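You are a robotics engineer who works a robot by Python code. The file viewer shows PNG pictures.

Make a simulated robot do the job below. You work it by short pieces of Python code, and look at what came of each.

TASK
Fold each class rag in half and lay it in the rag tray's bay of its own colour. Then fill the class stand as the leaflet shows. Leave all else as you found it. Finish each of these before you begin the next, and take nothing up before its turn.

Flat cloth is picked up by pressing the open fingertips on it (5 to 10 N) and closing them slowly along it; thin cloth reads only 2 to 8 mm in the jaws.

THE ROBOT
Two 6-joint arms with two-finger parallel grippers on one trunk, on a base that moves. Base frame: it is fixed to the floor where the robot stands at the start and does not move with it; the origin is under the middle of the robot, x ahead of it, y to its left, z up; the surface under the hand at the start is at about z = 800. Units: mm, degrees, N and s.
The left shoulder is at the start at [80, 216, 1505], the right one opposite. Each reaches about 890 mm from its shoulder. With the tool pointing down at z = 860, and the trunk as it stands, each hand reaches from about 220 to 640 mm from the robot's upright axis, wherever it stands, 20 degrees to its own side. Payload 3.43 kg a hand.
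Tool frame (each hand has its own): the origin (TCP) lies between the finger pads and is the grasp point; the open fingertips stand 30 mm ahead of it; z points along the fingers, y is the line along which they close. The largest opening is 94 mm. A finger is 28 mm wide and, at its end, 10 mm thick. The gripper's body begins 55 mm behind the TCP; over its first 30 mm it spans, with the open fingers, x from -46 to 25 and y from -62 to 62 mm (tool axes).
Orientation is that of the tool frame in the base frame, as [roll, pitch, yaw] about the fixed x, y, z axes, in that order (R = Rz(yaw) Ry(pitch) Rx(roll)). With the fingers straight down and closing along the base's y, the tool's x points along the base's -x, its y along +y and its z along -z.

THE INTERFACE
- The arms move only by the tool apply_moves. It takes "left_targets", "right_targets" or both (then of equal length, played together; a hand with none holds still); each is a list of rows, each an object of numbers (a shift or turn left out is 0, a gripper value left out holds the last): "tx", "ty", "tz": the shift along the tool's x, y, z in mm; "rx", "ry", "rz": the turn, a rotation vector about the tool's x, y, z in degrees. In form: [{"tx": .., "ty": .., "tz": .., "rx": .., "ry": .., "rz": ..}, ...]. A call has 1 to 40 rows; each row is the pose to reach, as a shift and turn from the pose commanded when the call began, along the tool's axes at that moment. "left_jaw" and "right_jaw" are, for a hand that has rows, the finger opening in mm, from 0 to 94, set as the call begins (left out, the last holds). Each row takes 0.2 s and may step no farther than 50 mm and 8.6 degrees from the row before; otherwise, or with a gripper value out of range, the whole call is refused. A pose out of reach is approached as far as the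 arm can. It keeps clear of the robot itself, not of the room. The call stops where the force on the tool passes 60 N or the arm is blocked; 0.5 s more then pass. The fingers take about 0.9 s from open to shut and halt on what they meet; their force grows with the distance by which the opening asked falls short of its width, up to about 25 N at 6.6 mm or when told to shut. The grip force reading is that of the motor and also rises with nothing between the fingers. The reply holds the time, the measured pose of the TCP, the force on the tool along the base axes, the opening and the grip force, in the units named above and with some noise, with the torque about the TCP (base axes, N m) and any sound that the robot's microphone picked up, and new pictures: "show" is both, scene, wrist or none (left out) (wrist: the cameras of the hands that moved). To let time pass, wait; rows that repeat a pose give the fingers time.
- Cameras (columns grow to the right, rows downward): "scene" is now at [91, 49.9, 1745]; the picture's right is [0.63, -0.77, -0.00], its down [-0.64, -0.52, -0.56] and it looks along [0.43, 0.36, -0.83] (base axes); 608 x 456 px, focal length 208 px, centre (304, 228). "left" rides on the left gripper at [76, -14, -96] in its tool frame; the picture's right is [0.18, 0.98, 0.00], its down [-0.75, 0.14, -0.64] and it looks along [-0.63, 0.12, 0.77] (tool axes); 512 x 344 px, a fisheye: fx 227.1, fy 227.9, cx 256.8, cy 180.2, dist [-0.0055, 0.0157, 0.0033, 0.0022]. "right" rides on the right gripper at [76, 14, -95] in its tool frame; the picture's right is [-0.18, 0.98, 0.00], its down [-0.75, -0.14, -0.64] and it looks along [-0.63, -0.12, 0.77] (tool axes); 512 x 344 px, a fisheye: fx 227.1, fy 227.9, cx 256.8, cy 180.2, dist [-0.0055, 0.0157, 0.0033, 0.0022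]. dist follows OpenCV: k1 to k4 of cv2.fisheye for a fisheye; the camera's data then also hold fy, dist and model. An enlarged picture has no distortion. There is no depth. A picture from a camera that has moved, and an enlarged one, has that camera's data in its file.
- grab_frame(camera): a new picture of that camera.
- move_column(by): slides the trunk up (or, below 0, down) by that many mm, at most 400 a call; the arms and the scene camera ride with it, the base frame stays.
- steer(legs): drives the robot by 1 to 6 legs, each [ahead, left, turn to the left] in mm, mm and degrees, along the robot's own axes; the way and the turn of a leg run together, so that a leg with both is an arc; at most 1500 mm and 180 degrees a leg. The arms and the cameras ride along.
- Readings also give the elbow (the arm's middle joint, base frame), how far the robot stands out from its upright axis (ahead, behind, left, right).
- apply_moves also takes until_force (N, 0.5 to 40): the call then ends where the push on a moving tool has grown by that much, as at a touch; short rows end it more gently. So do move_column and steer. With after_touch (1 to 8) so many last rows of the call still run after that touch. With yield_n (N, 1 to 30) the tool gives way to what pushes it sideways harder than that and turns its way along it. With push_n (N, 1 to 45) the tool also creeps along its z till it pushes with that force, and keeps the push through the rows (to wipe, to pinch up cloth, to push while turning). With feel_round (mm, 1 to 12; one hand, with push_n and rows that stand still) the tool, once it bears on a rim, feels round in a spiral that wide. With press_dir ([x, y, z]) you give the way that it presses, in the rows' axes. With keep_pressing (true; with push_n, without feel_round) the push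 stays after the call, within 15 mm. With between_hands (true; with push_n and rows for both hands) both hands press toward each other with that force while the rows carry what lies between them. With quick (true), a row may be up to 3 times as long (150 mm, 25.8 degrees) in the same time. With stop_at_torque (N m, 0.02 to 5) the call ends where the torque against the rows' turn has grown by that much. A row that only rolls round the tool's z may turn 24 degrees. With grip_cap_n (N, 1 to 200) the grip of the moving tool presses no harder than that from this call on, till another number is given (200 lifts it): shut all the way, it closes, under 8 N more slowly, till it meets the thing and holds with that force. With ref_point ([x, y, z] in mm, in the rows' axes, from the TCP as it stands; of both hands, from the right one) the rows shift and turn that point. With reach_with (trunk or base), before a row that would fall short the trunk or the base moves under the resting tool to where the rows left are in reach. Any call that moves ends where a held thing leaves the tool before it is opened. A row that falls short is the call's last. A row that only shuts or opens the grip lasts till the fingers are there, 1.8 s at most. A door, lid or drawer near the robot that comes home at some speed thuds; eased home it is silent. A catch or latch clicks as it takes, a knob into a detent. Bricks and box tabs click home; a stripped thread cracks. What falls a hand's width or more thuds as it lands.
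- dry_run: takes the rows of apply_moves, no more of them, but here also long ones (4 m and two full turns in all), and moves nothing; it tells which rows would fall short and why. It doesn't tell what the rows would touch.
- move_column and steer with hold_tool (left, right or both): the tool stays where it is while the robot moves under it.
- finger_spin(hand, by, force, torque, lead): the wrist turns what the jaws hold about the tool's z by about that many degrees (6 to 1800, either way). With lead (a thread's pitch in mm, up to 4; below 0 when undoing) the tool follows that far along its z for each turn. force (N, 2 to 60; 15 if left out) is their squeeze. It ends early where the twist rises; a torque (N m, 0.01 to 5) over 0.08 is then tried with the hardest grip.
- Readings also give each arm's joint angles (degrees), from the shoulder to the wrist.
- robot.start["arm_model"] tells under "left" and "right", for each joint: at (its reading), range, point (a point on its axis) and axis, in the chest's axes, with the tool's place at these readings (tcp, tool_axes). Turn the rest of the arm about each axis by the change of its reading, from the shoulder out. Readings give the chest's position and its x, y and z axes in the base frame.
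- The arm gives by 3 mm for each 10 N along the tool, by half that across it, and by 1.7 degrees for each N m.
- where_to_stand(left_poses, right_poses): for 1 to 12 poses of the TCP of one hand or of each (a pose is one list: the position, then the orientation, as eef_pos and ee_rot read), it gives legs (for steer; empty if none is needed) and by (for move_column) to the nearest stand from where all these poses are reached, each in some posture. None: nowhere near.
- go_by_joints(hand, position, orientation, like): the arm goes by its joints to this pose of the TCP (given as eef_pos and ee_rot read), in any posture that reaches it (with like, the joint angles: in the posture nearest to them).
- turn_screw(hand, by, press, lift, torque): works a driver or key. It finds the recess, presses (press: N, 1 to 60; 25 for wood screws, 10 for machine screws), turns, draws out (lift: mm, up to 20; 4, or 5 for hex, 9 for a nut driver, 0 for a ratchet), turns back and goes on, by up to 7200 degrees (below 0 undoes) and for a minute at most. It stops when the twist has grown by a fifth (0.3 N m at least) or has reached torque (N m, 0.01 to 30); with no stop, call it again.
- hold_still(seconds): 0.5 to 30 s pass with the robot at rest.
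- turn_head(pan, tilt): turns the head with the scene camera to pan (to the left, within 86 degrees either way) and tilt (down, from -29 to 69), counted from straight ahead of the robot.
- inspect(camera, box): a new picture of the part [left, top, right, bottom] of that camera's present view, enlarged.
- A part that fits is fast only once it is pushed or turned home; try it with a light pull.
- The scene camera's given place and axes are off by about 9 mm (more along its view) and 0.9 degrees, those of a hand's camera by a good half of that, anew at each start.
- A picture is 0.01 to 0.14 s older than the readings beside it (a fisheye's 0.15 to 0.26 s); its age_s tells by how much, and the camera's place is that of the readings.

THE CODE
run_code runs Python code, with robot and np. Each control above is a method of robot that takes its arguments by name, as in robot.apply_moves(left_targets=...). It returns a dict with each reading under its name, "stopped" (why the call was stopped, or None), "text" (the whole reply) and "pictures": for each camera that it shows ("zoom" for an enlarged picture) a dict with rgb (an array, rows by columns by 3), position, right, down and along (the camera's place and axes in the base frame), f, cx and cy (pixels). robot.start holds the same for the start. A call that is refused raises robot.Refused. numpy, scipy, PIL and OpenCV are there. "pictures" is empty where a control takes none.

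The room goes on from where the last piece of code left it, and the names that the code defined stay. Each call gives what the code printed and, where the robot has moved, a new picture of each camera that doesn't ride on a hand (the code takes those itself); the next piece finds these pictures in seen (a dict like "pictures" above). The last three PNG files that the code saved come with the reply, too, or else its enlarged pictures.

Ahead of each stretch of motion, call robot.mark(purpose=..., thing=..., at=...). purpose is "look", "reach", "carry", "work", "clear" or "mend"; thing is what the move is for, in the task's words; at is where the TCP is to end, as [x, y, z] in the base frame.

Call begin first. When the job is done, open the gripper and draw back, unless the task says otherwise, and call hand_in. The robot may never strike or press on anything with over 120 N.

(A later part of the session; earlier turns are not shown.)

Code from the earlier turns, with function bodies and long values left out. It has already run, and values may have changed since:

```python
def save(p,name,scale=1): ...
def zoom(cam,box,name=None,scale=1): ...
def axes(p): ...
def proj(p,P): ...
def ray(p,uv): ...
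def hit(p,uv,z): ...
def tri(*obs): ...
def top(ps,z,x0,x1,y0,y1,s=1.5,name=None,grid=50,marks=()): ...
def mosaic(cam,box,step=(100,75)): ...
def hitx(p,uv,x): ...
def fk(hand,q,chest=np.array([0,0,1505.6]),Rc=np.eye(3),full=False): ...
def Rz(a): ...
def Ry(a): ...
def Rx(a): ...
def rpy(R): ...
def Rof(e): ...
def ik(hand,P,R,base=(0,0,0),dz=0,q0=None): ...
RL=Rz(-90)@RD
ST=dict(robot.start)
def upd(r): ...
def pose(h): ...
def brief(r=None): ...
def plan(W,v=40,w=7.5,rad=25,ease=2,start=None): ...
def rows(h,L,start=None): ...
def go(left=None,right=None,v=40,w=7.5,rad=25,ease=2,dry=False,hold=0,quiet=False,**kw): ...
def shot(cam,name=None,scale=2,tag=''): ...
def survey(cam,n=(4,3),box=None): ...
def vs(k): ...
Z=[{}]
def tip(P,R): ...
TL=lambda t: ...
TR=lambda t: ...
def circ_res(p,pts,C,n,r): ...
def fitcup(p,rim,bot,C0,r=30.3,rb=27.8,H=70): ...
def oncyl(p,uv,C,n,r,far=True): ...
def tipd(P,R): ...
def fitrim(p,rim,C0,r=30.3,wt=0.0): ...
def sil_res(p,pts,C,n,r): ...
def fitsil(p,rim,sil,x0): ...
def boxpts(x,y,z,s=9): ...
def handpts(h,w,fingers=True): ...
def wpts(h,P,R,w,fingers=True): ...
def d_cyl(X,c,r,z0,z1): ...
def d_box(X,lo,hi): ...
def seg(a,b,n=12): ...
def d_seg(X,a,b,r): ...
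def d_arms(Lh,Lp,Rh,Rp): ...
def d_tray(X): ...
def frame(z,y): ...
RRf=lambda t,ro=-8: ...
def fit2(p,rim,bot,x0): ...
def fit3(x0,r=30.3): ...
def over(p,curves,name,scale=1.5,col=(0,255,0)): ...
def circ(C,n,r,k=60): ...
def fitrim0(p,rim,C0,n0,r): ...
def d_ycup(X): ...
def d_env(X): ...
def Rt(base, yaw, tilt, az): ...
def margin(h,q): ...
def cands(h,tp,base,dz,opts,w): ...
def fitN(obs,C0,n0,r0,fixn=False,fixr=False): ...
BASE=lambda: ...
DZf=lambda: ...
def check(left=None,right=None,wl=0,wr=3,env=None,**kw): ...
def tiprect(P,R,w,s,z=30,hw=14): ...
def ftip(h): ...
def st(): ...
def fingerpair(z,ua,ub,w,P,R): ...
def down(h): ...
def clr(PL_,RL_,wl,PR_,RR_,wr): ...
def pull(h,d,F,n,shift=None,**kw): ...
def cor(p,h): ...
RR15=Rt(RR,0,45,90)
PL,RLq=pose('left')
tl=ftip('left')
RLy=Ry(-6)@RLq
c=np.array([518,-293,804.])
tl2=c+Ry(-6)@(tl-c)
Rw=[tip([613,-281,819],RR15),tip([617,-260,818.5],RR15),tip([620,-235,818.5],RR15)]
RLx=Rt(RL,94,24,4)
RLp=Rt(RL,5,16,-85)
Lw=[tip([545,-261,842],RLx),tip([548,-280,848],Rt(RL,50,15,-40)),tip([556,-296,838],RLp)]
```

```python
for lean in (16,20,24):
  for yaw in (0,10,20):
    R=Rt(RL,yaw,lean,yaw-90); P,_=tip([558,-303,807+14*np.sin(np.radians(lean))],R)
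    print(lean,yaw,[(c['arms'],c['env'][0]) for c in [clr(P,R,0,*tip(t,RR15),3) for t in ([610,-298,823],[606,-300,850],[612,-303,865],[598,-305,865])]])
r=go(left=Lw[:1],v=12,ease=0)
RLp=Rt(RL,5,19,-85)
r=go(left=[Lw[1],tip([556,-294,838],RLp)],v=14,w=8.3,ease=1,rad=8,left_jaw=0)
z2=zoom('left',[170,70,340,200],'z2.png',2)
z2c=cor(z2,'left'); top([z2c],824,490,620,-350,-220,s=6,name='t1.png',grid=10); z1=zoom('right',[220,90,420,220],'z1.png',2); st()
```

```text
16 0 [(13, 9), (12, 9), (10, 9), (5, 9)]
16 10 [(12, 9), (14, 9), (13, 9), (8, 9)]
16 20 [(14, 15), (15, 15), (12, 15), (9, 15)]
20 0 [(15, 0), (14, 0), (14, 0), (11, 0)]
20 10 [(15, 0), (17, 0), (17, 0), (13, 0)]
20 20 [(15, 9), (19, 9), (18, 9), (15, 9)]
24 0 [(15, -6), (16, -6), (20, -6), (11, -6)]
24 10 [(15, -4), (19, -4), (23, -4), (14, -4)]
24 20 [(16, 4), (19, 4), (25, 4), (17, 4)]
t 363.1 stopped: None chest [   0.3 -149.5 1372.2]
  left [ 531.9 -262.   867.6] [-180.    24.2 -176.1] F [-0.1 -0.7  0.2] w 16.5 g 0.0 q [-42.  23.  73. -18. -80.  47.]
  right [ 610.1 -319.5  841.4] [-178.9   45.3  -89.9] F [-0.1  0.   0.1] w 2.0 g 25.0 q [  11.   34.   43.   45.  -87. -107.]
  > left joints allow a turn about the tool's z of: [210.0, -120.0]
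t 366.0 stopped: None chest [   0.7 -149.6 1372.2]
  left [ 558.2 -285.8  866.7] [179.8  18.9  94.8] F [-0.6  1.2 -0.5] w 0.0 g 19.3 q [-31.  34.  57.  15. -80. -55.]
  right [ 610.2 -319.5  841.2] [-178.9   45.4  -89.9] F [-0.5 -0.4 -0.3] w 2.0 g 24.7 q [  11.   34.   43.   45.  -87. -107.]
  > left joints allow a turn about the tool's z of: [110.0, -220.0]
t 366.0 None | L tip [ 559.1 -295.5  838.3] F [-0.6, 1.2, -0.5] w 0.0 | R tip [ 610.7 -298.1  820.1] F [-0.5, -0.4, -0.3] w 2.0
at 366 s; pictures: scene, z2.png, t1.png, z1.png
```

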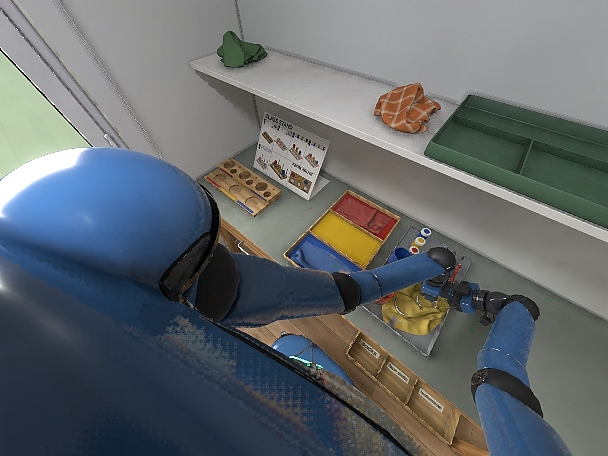

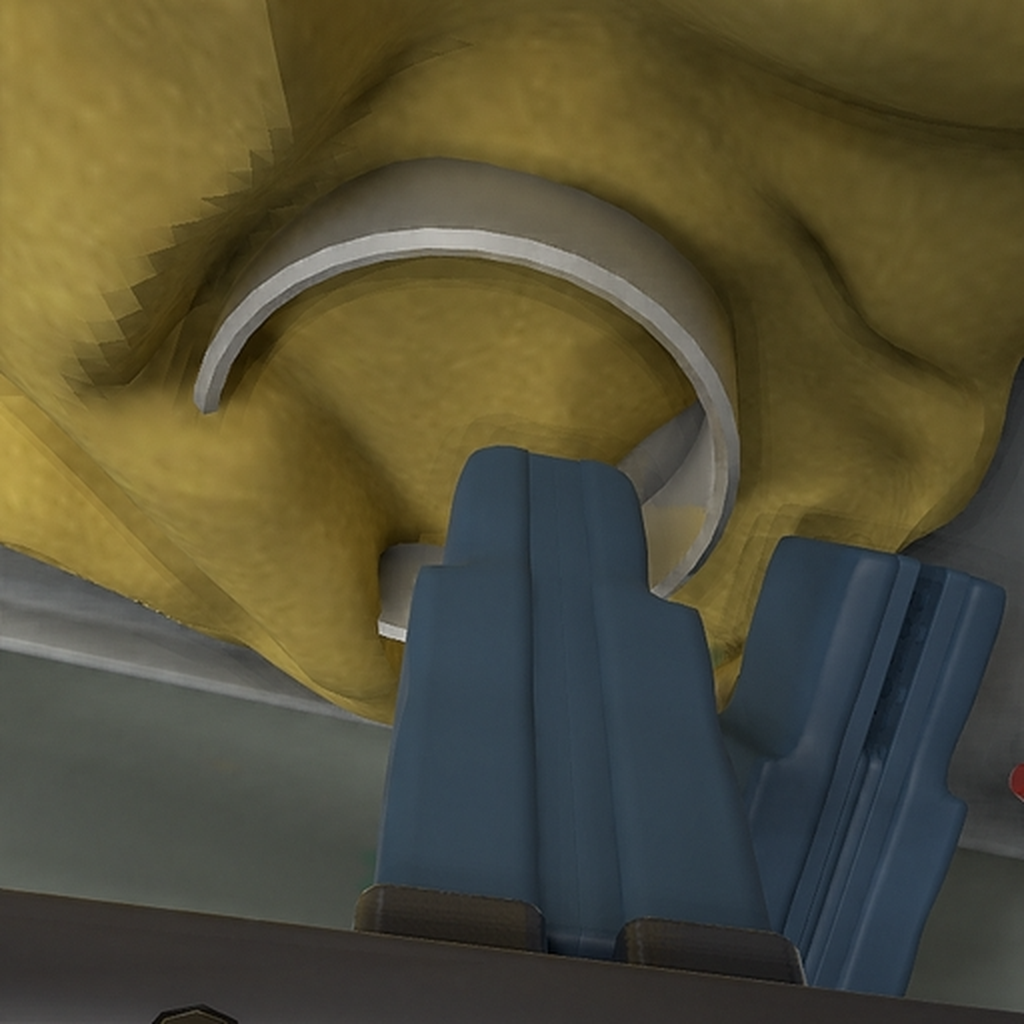

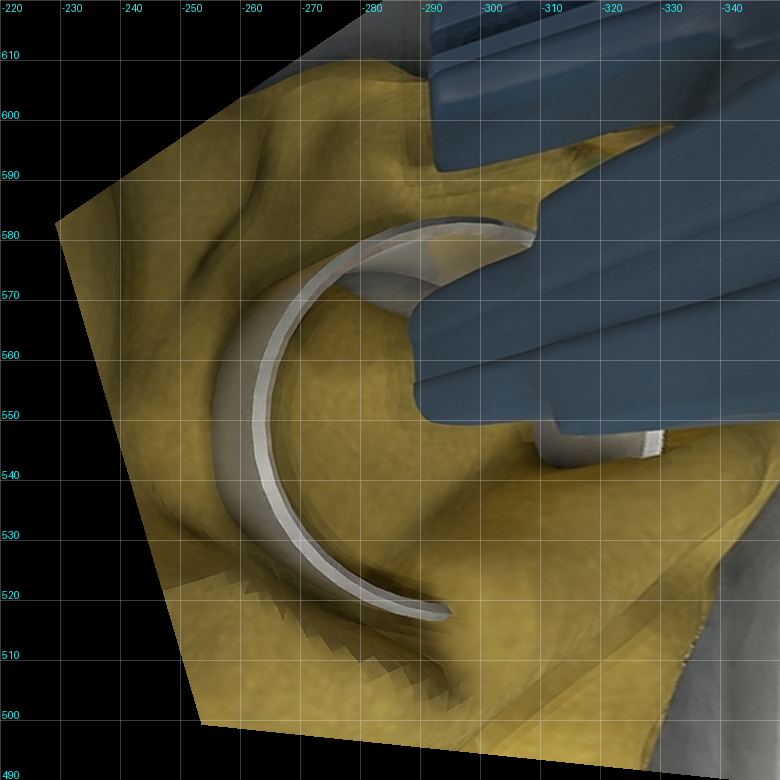

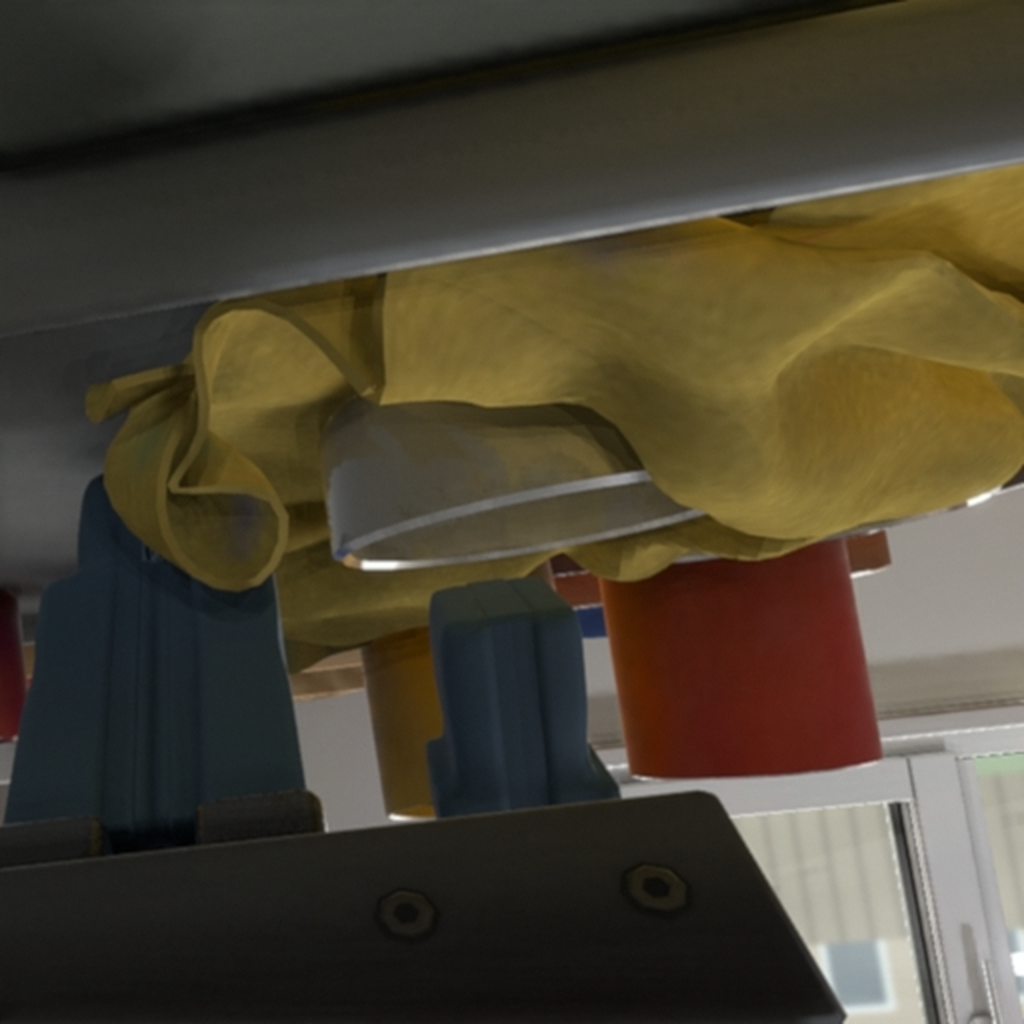

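```python
RLp=Rt(RL,20,15,-70)
robot.mark(purpose='mend',thing='yellow rag caught in a dish',at=[float(v) for v in tip([560,-305,811],RLp)[0]])
Lw=[tip([559,-302,828],RLp),tip([559.5,-304,816],RLp)]
print(check(Lw,[pose('right')]*2,0,3,v=8)[:,:3].round().T)
r=go(left=Lw,v=8,ease=1,rad=6,until_force=8)
r=upd(robot.apply_moves(left_targets=Z*7,push_n=32,press_dir=down('left'),keep_pressing=True)); st()
Rw=[tip([609,-298,836],RR15),tip([603,-298,850],RR15)]
print(check([pose('left')]*2,Rw,0,3,v=8)[:,:3].round().T)
r=go(right=Rw,v=8,ease=1,rad=8)
z2=zoom('left',[170,70,370,220],'z2.png',2); z1=zoom('right',[200,70,400,210],'z1.png',2); st()
```

```text
rows 6 min envL,envR,arms,-ikL,-ikR [21. 20.  9. -0. -0.] at [5 0 5 2 0]
[[27. 28. 27. 25. 23. 21.]
 [20. 20. 20. 20. 20. 20.]
 [18. 16. 13. 11.  9.  9.]]
t 367.5 stopped: None chest [   0.7 -149.7 1372.2]
  left [ 556.  -294.8  845.7] [-179.6   15.1  110.1] F [-0.1 -0.3 -0.1] w 0.0 g 19.5 q [-34.  35.  52.   9. -75. -37.]
  right [ 610.3 -319.5  841.2] [-178.9   45.4  -89.9] F [-0.1 -0.4  0.4] w 2.0 g 24.5 q [  11.   34.   43.   45.  -87. -107.]
  > left joints allow a turn about the tool's z of: [130.0, -210.0]
t 369.1 None | L tip [ 559.8 -304.9  814.4] F [-3.1, 3.0, 31.8] w 0.0 | R tip [ 607.8 -296.3  822.3] F [-0.3, 0.3, -0.2] w 2.0
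rows 6 min envL,envR,arms,-ikL,-ikR [20. 23.  8. -0. -0.] at [0 0 2 0 5]
[[20. 20. 20. 20. 20. 20.]
 [23. 24. 28. 33. 37. 38.]
 [ 9. 10.  8.  9.  9.  9.]]
t 370.6 stopped: None chest [  -4.4 -147.5 1373.6]
  left [ 558.2 -297.2  843.1] [-180.    15.4  110.1] F [-3.1  3.4 31.5] w 0.0 g 19.7 q [-34.  36.  49.   9. -73. -38.]
  right [ 601.  -319.5  869.8] [179.1  44.9 -90.3] F [-2.  -0.6 -7.9] w 2.0 g 25.3 q [  11.   32.   52.   44.  -94. -102.]
  > right joints allow a turn about the tool's z of: [270.0, -70.0]
t 370.6 None | L tip [ 560.9 -304.7  814.2] F [-3.1, 3.4, 31.5] w 0.0 | R tip [ 600.6 -298.3  848.6] F [-2.0, -0.6, -7.9] w 2.0
at 371 s; pictures: scene, z2.png, z1.png
```

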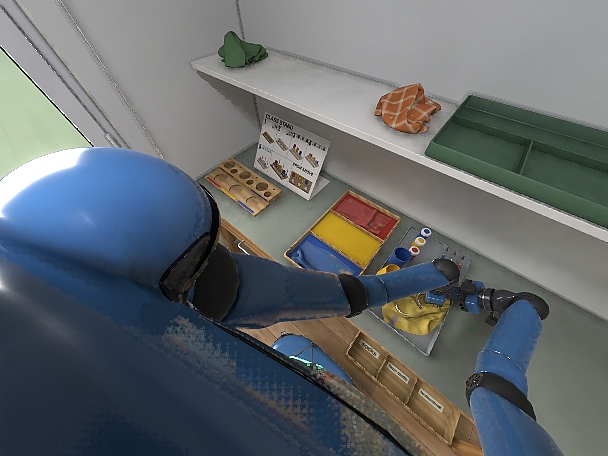

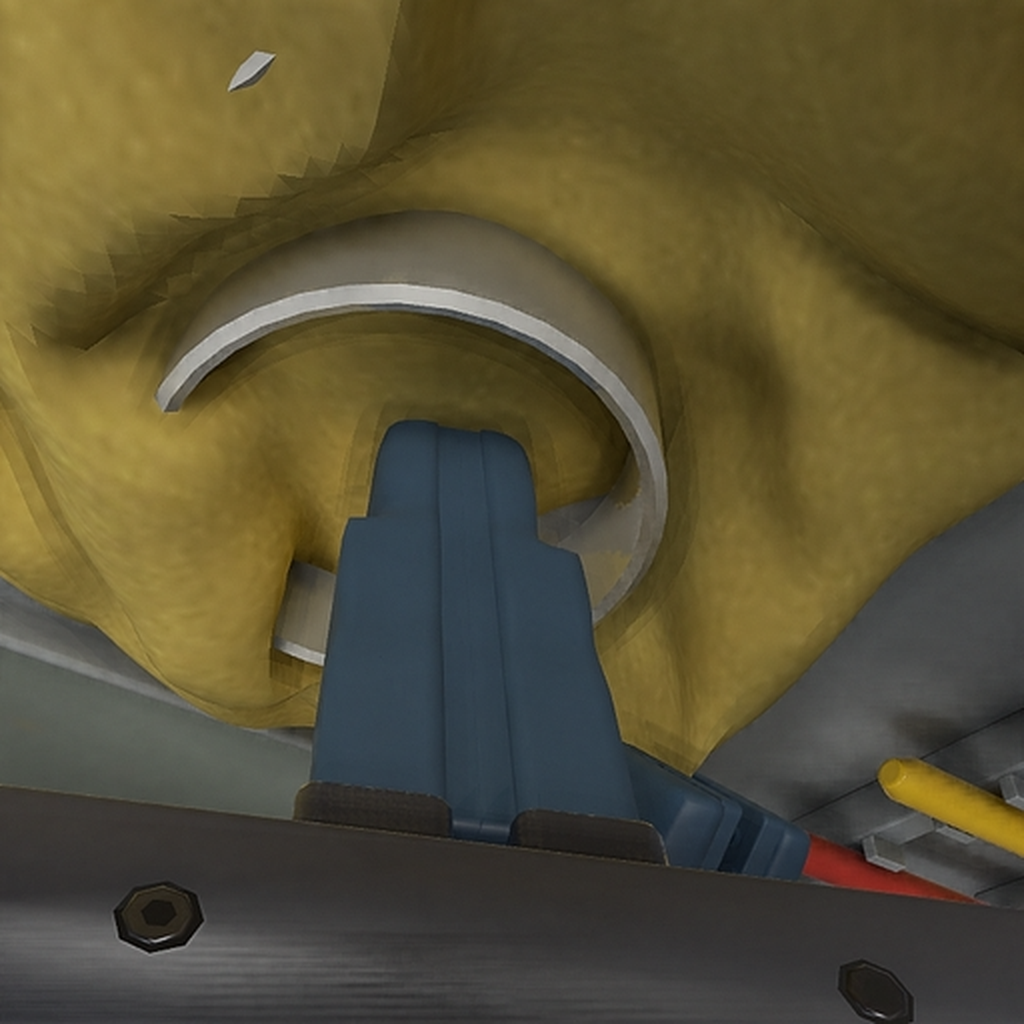

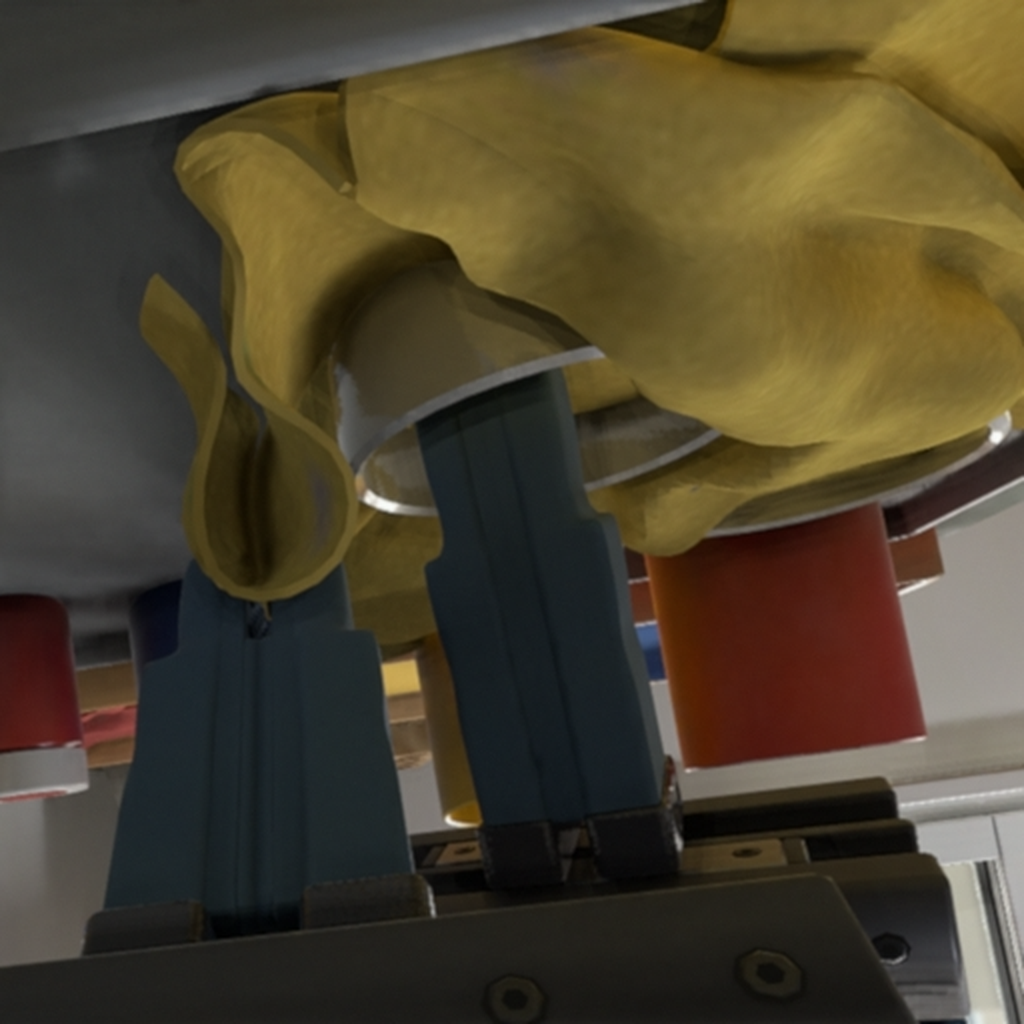

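```python
robot.mark(purpose='mend',thing='yellow rag caught in a dish',at=[float(v) for v in pose('right')[0]+np.array([6,0,20])])
pull('right',[0.3,0,0.95],21,8)
z2=zoom('left',[170,70,370,220],'z2.png',2); z1=zoom('right',[200,70,400,210],'z1.png',2)
```

```text
t 372.5 None | L tip [ 562.1 -305.5  814.1] F [0.6, 1.4, 30.9] w 0.0 | R tip [ 605.1 -298.8  867.6] F [-4.8, 1.6, -12.7] w 2.1
at 373 s; pictures: scene, z2.png, z1.png
```

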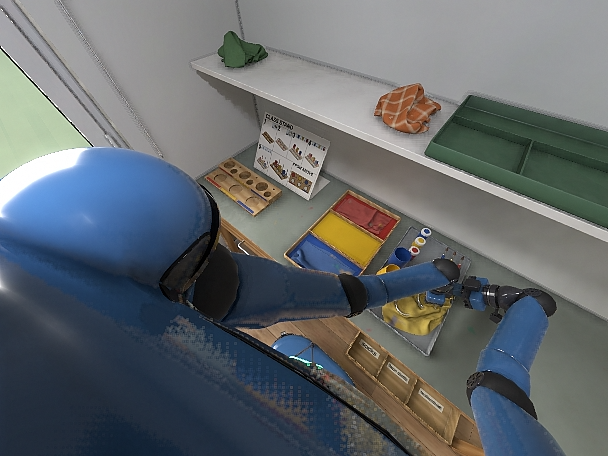

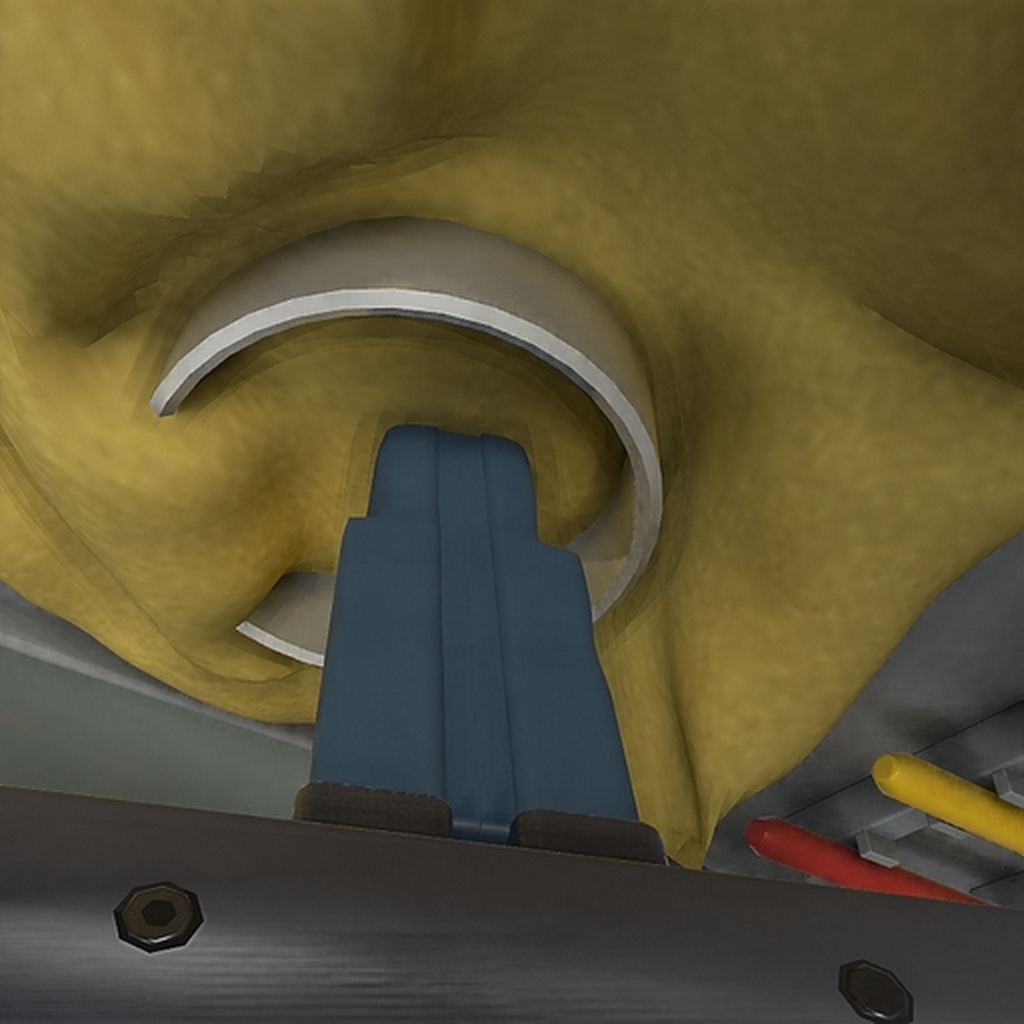

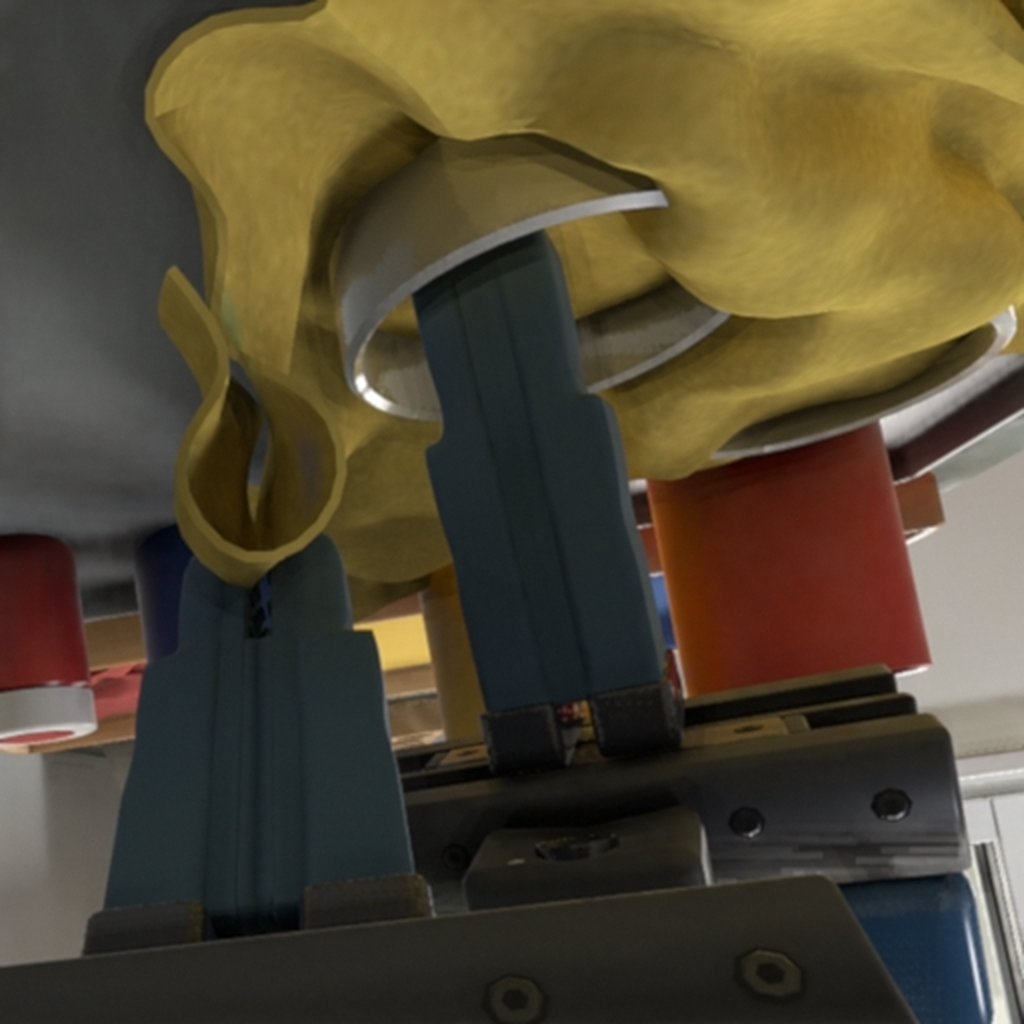

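```python
z2=zoom('left',[255,135,325,205],'z2.png',2); z1=zoom('right',[225,75,305,155],'z1.png',2); z3=zoom('scene',[410,280,450,312],'z3.png',1.7)
print(ST['text'][:600])
```

```text
time_s: 372.5
left_eef_pos: [559.2, -297.9, 843.0]
left_ee_rot: [179.8, 15.7, 110.1]
left_wrist_force: [0.6, 1.4, 30.9]
left_mean force: [-0.95, 2.66, 31.33]
left_still pressing with: 32
left_ft_torque: [0.19, 0.03, 0.03]
left_gripper_width: 0.0
left_grip_force: 19.8
left_joint angles: [-34.2, 36.4, 0.0, 48.7, 9.3, -72.6, -37.6]
left_elbow: [283.4, -73.1, 1102.5]
right_eef_pos: [605.6, -319.9, 888.9]
right_ee_rot: [178.7, 44.8, -90.5]
right_wrist_force: [-4.8, 1.6, -12.7]
right_mean force: [-4.11, -0.13, -9.43]
right_ft_torque: [-0.14, 0.19, 0.05]
right_gripper_width: 2.1
right_grip_force: 24.
at 373 s; pictures: z2.png, z1.png, z3.png
```

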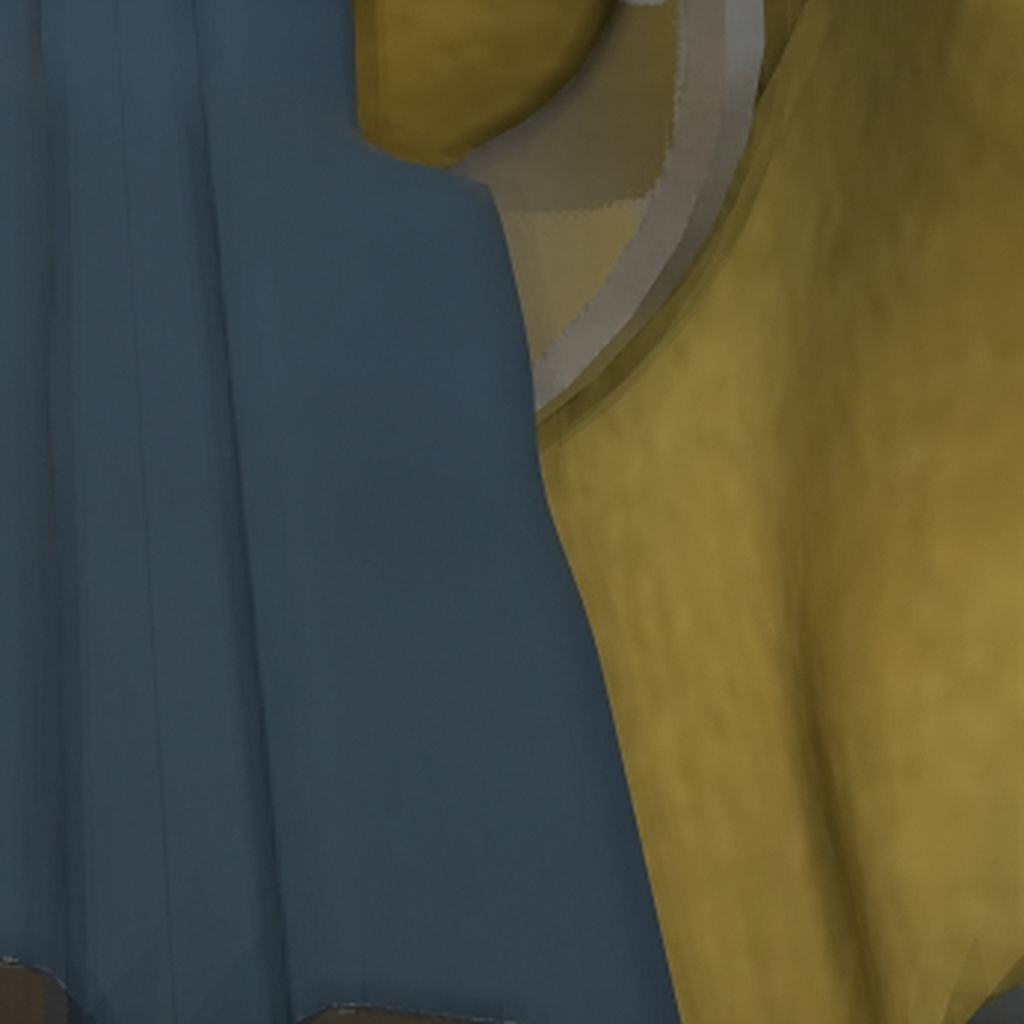

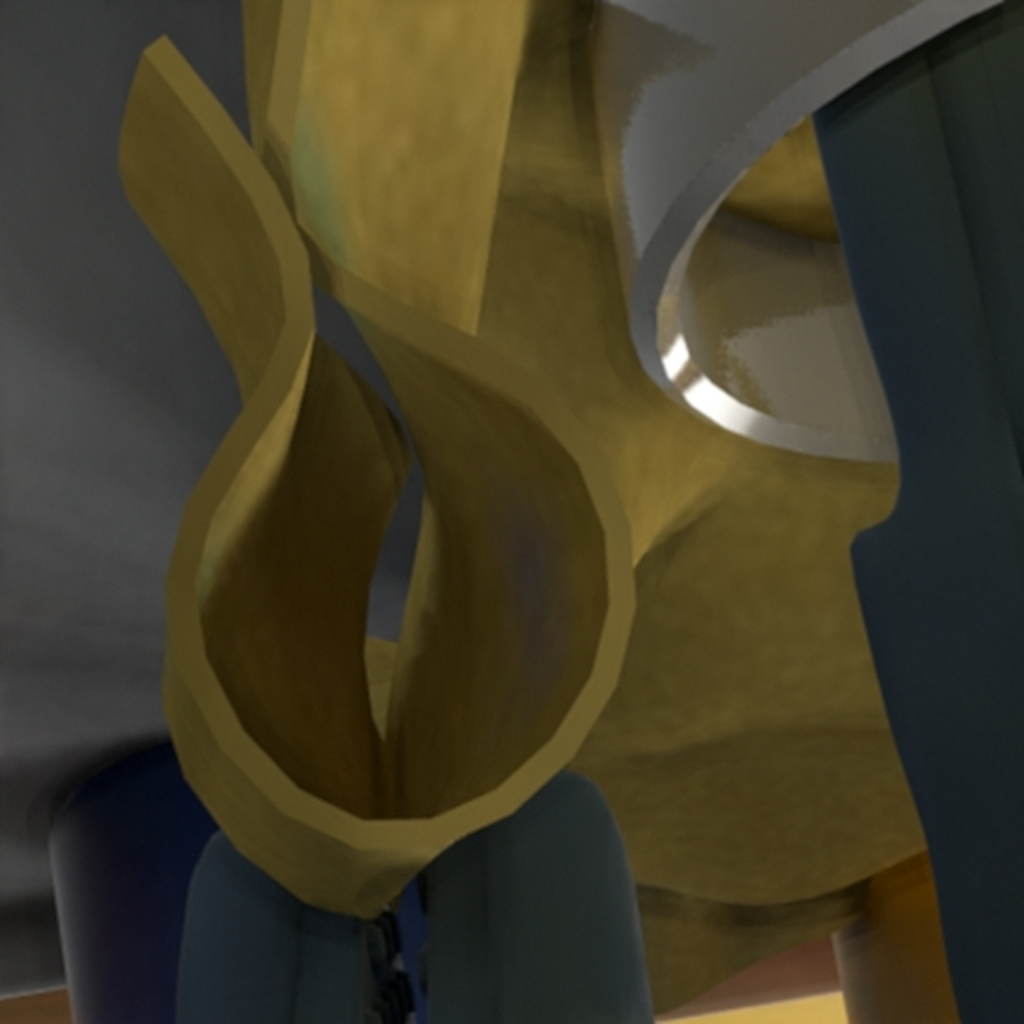

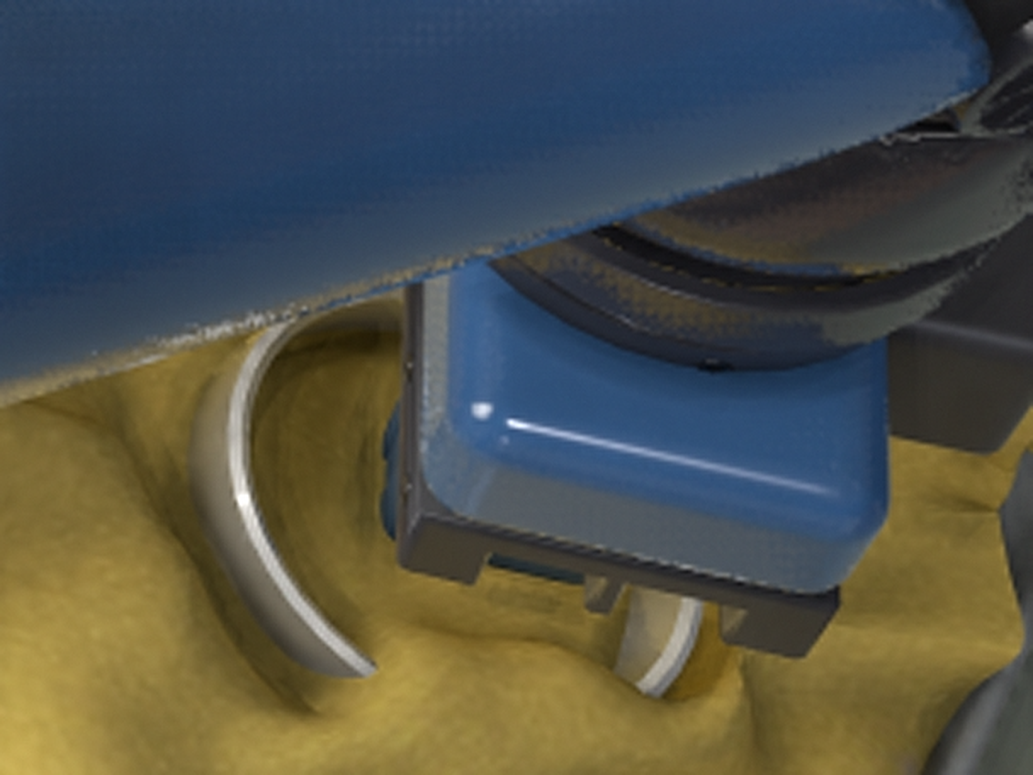

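```python
pull('right',[0.25,0,0.97],21,6)
print([l for l in ST['text'].splitlines() if 'mean' in l or 'sound' in l or 'stop' in l])
z2=zoom('left',[170,70,370,220],'z2.png',2); z1=zoom('right',[200,50,400,200],'z1.png',2)
```

```text
t 374.1 None | L tip [ 564.2 -304.2  814.1] F [3.3, 0.2, 31.7] w 0.0 | R tip [ 607.8 -297.   875.5] F [-5.9, 0.2, -15.6] w 2.2
['left_mean force: [1.94, 1.11, 30.72]', 'right_mean force: [-5.04, 0.86, -14.36]']
at 375 s; pictures: scene, z2.png, z1.png
```

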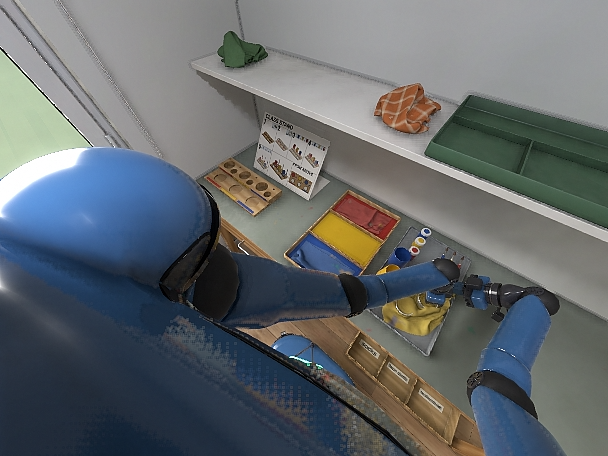

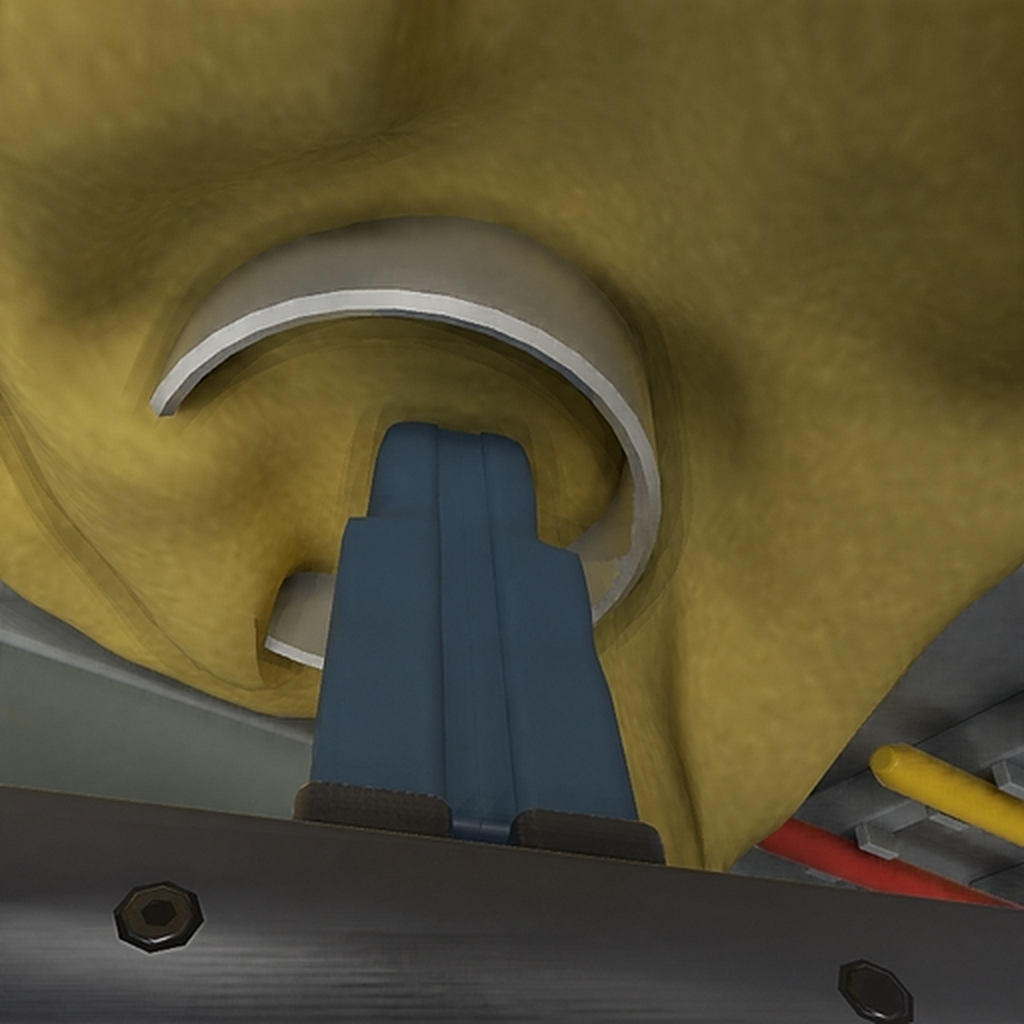

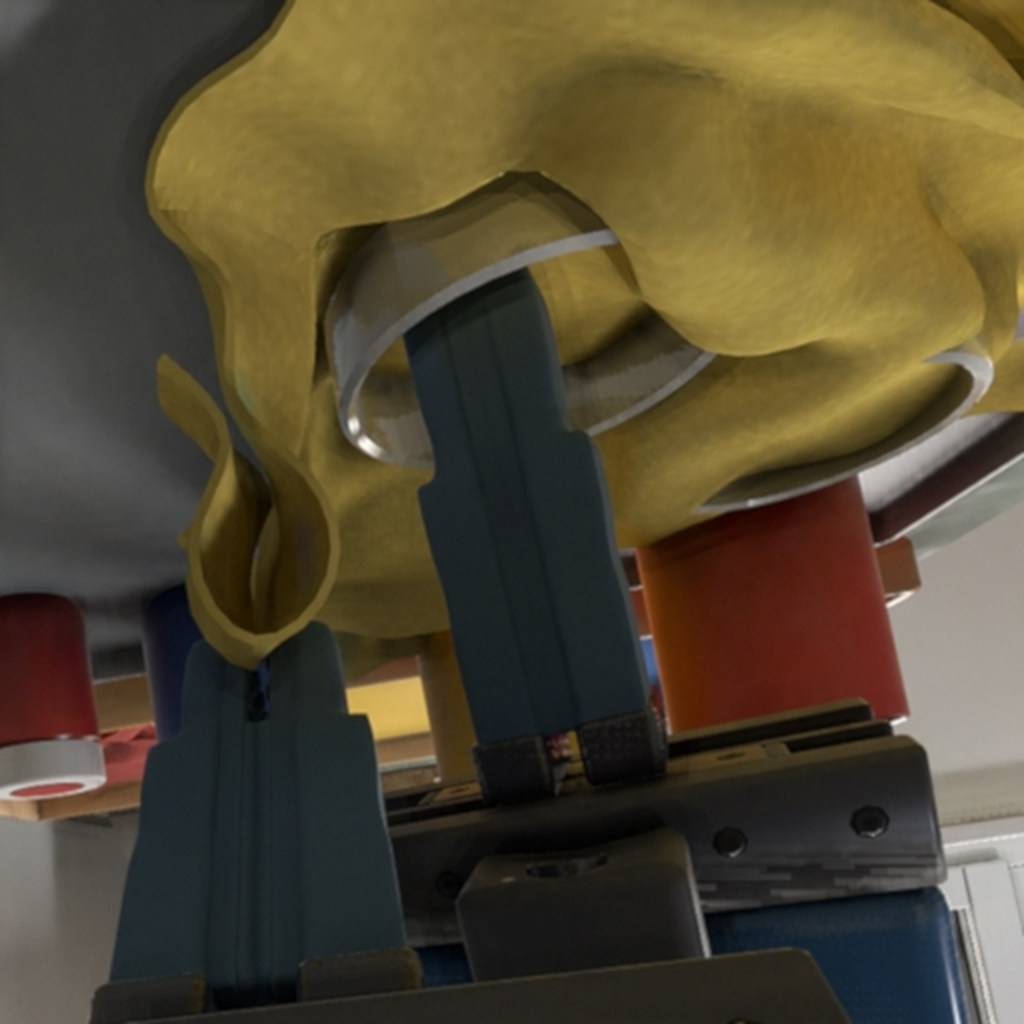

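```python
r=upd(robot.apply_moves(left_targets=Z*2,push_n=39,press_dir=down('left'),keep_pressing=True)); st()
pull('right',[0.22,-0.03,0.97],27,7)
print([l for l in ST['text'].splitlines() if 'mean' in l or 'sound' in l or 'stop' in l])
z2=zoom('left',[170,70,370,220],'z2.png',2); z1=zoom('right',[200,40,400,190],'z1.png',2)
```

```text
t 375.7 None | L tip [ 564.6 -304.4  813.7] F [2.1, 1.2, 36.2] w 0.0 | R tip [ 608.2 -297.5  875.3] F [-5.8, 1.9, -16.2] w 1.8
t 377.6 None | L tip [ 566.3 -305.4  815.2] F [4.3, 1.3, 41.1] w 0.0 | R tip [ 608.4 -297.6  880.5] F [-7.3, 1.8, -22.6] w 1.8
['left_mean force: [3.05, 1.47, 41.01]', 'right_mean force: [-6.9, 1.56, -21.63]']
at 378 s; pictures: scene, z2.png, z1.png
```

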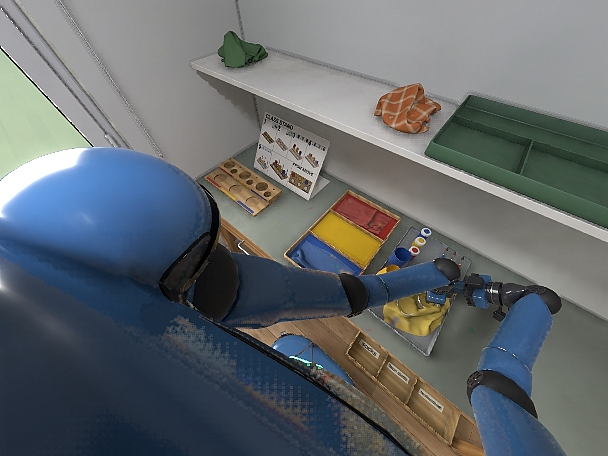

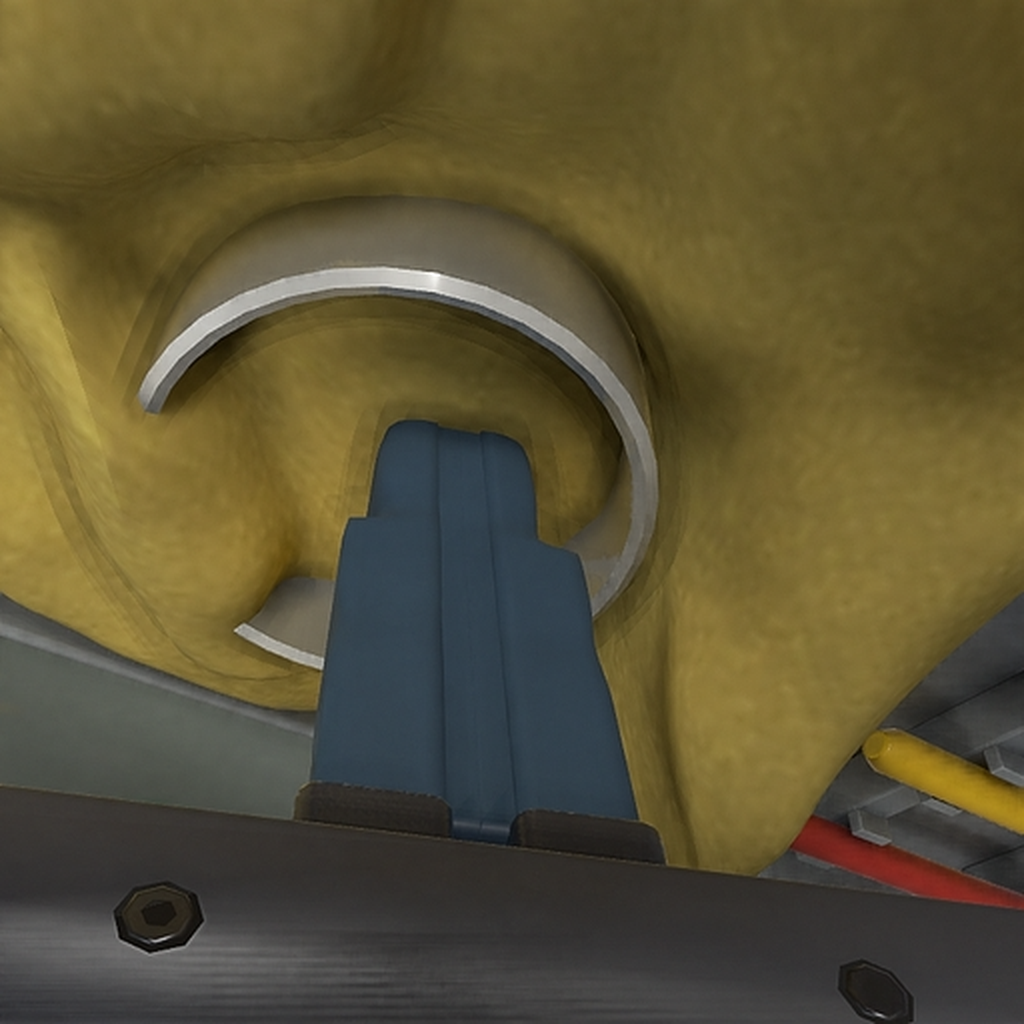

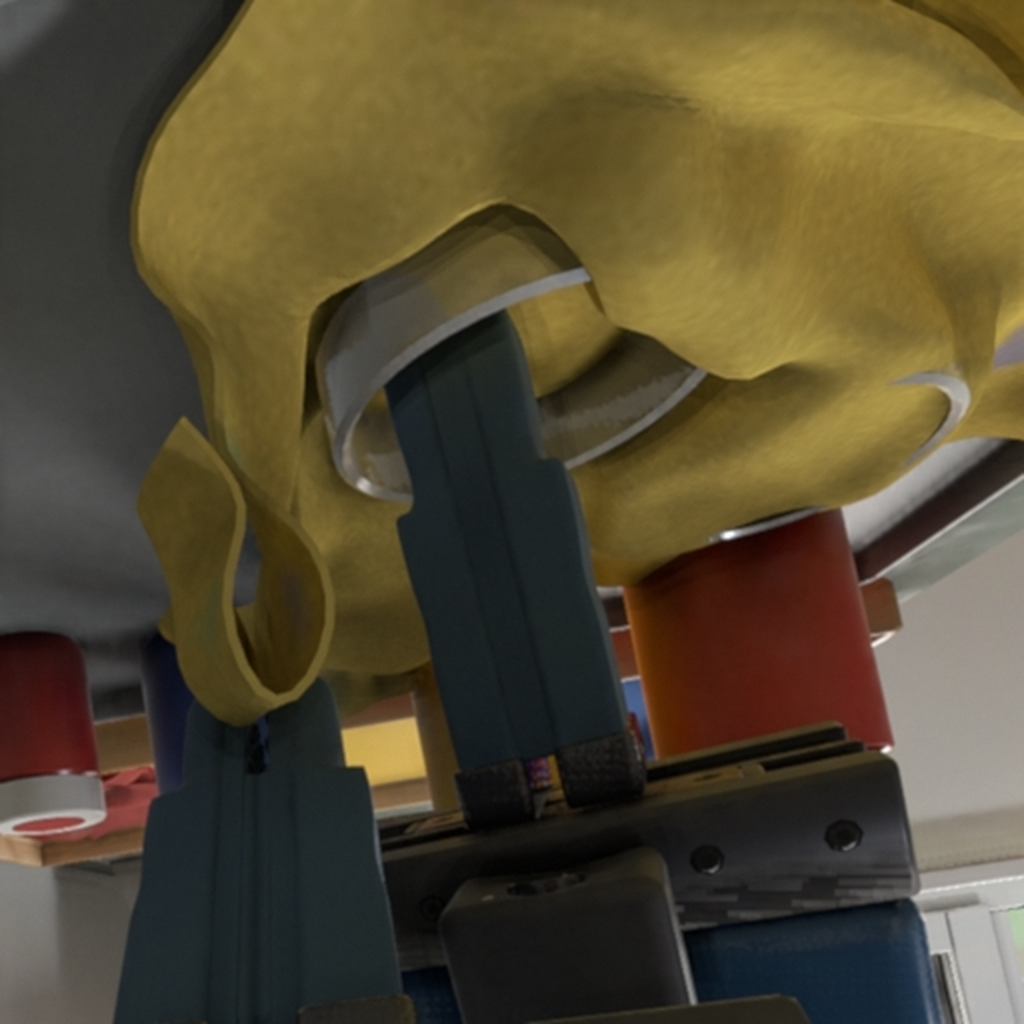

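```python
PR,RRq=pose('right'); tr=ftip('right')
U=np.array([586,-303,811.]); off=np.array([0,10,10.]); v=tr-off-U; rr=np.linalg.norm(v); print(rr)
h=np.array([np.cos(np.radians(-15)),np.sin(np.radians(-15)),0])
Rw=[tip(U+off+(rr+dr)*(np.cos(np.radians(e))*h+np.sin(np.radians(e))*np.array([0,0,1.])),RRq) for e,dr in ((58,0),(46,0),(35,0))]
print([np.round(p+30*R[:,2]) for p,R in Rw]); print(check([pose('left')]*3,Rw,0,3,v=4)[:,:5].round().T)
robot.mark(purpose='mend',thing='yellow rag caught in a dish',at=[float(v) for v in Rw[-1][0]])
r=go(right=Rw,v=4,ease=1,rad=6,hold=3)
z2=zoom('left',[170,70,370,220],'z2.png',2); z1=zoom('right',[200,60,400,210],'z1.png',2); st()
```

```text
63.700591878299434
[array([ 619., -302.,  875.]), array([ 629., -304.,  867.]), array([ 636., -307.,  858.])]
rows 12 min envL,envR,arms,-ikL,-ikR [18. 21.  3. -0. -0.] at [ 0 11  0  0  1]
[[18. 18. 18. 18. 18. 18. 18. 18. 18. 18. 18. 18.]
 [53. 50. 47. 44. 41. 38. 34. 31. 28. 25. 23. 21.]
 [ 3.  4.  5.  8. 12. 15. 19. 22. 25. 27. 27. 27.]
 [-0. -0. -0. -0. -0. -0. -0. -0. -0. -0. -0. -0.]
 [-0. -0. -0. -0. -0. -0. -0. -0. -0. -0. -0. -0.]]
t 381.3 stopped: None chest [  -4.1 -148.9 1372.8]
  left [ 563.8 -298.6  841.8] [178.9  16.6 109.8] F [ 9.4 -1.4 37.3] w 0.0 g 19.4 q [-34.  37.  48.   9. -71. -38.]
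  right [ 635.7 -327.4  884.6] [177.5  45.  -91. ] F [-12.9   4.3 -11.4] w 2.3 g 25.1 q [  11.   42.   36.   44.  -91. -105.]
  > right joints allow a turn about the tool's z of: [270.0, -60.0]
t 381.3 None | L tip [ 567.2 -306.5  813.1] F [9.4, -1.4, 37.3] w 0.0 | R tip [ 634.8 -306.2  863.4] F [-12.9, 4.3, -11.4] w 2.3
at 381 s; pictures: scene, z2.png, z1.png
```

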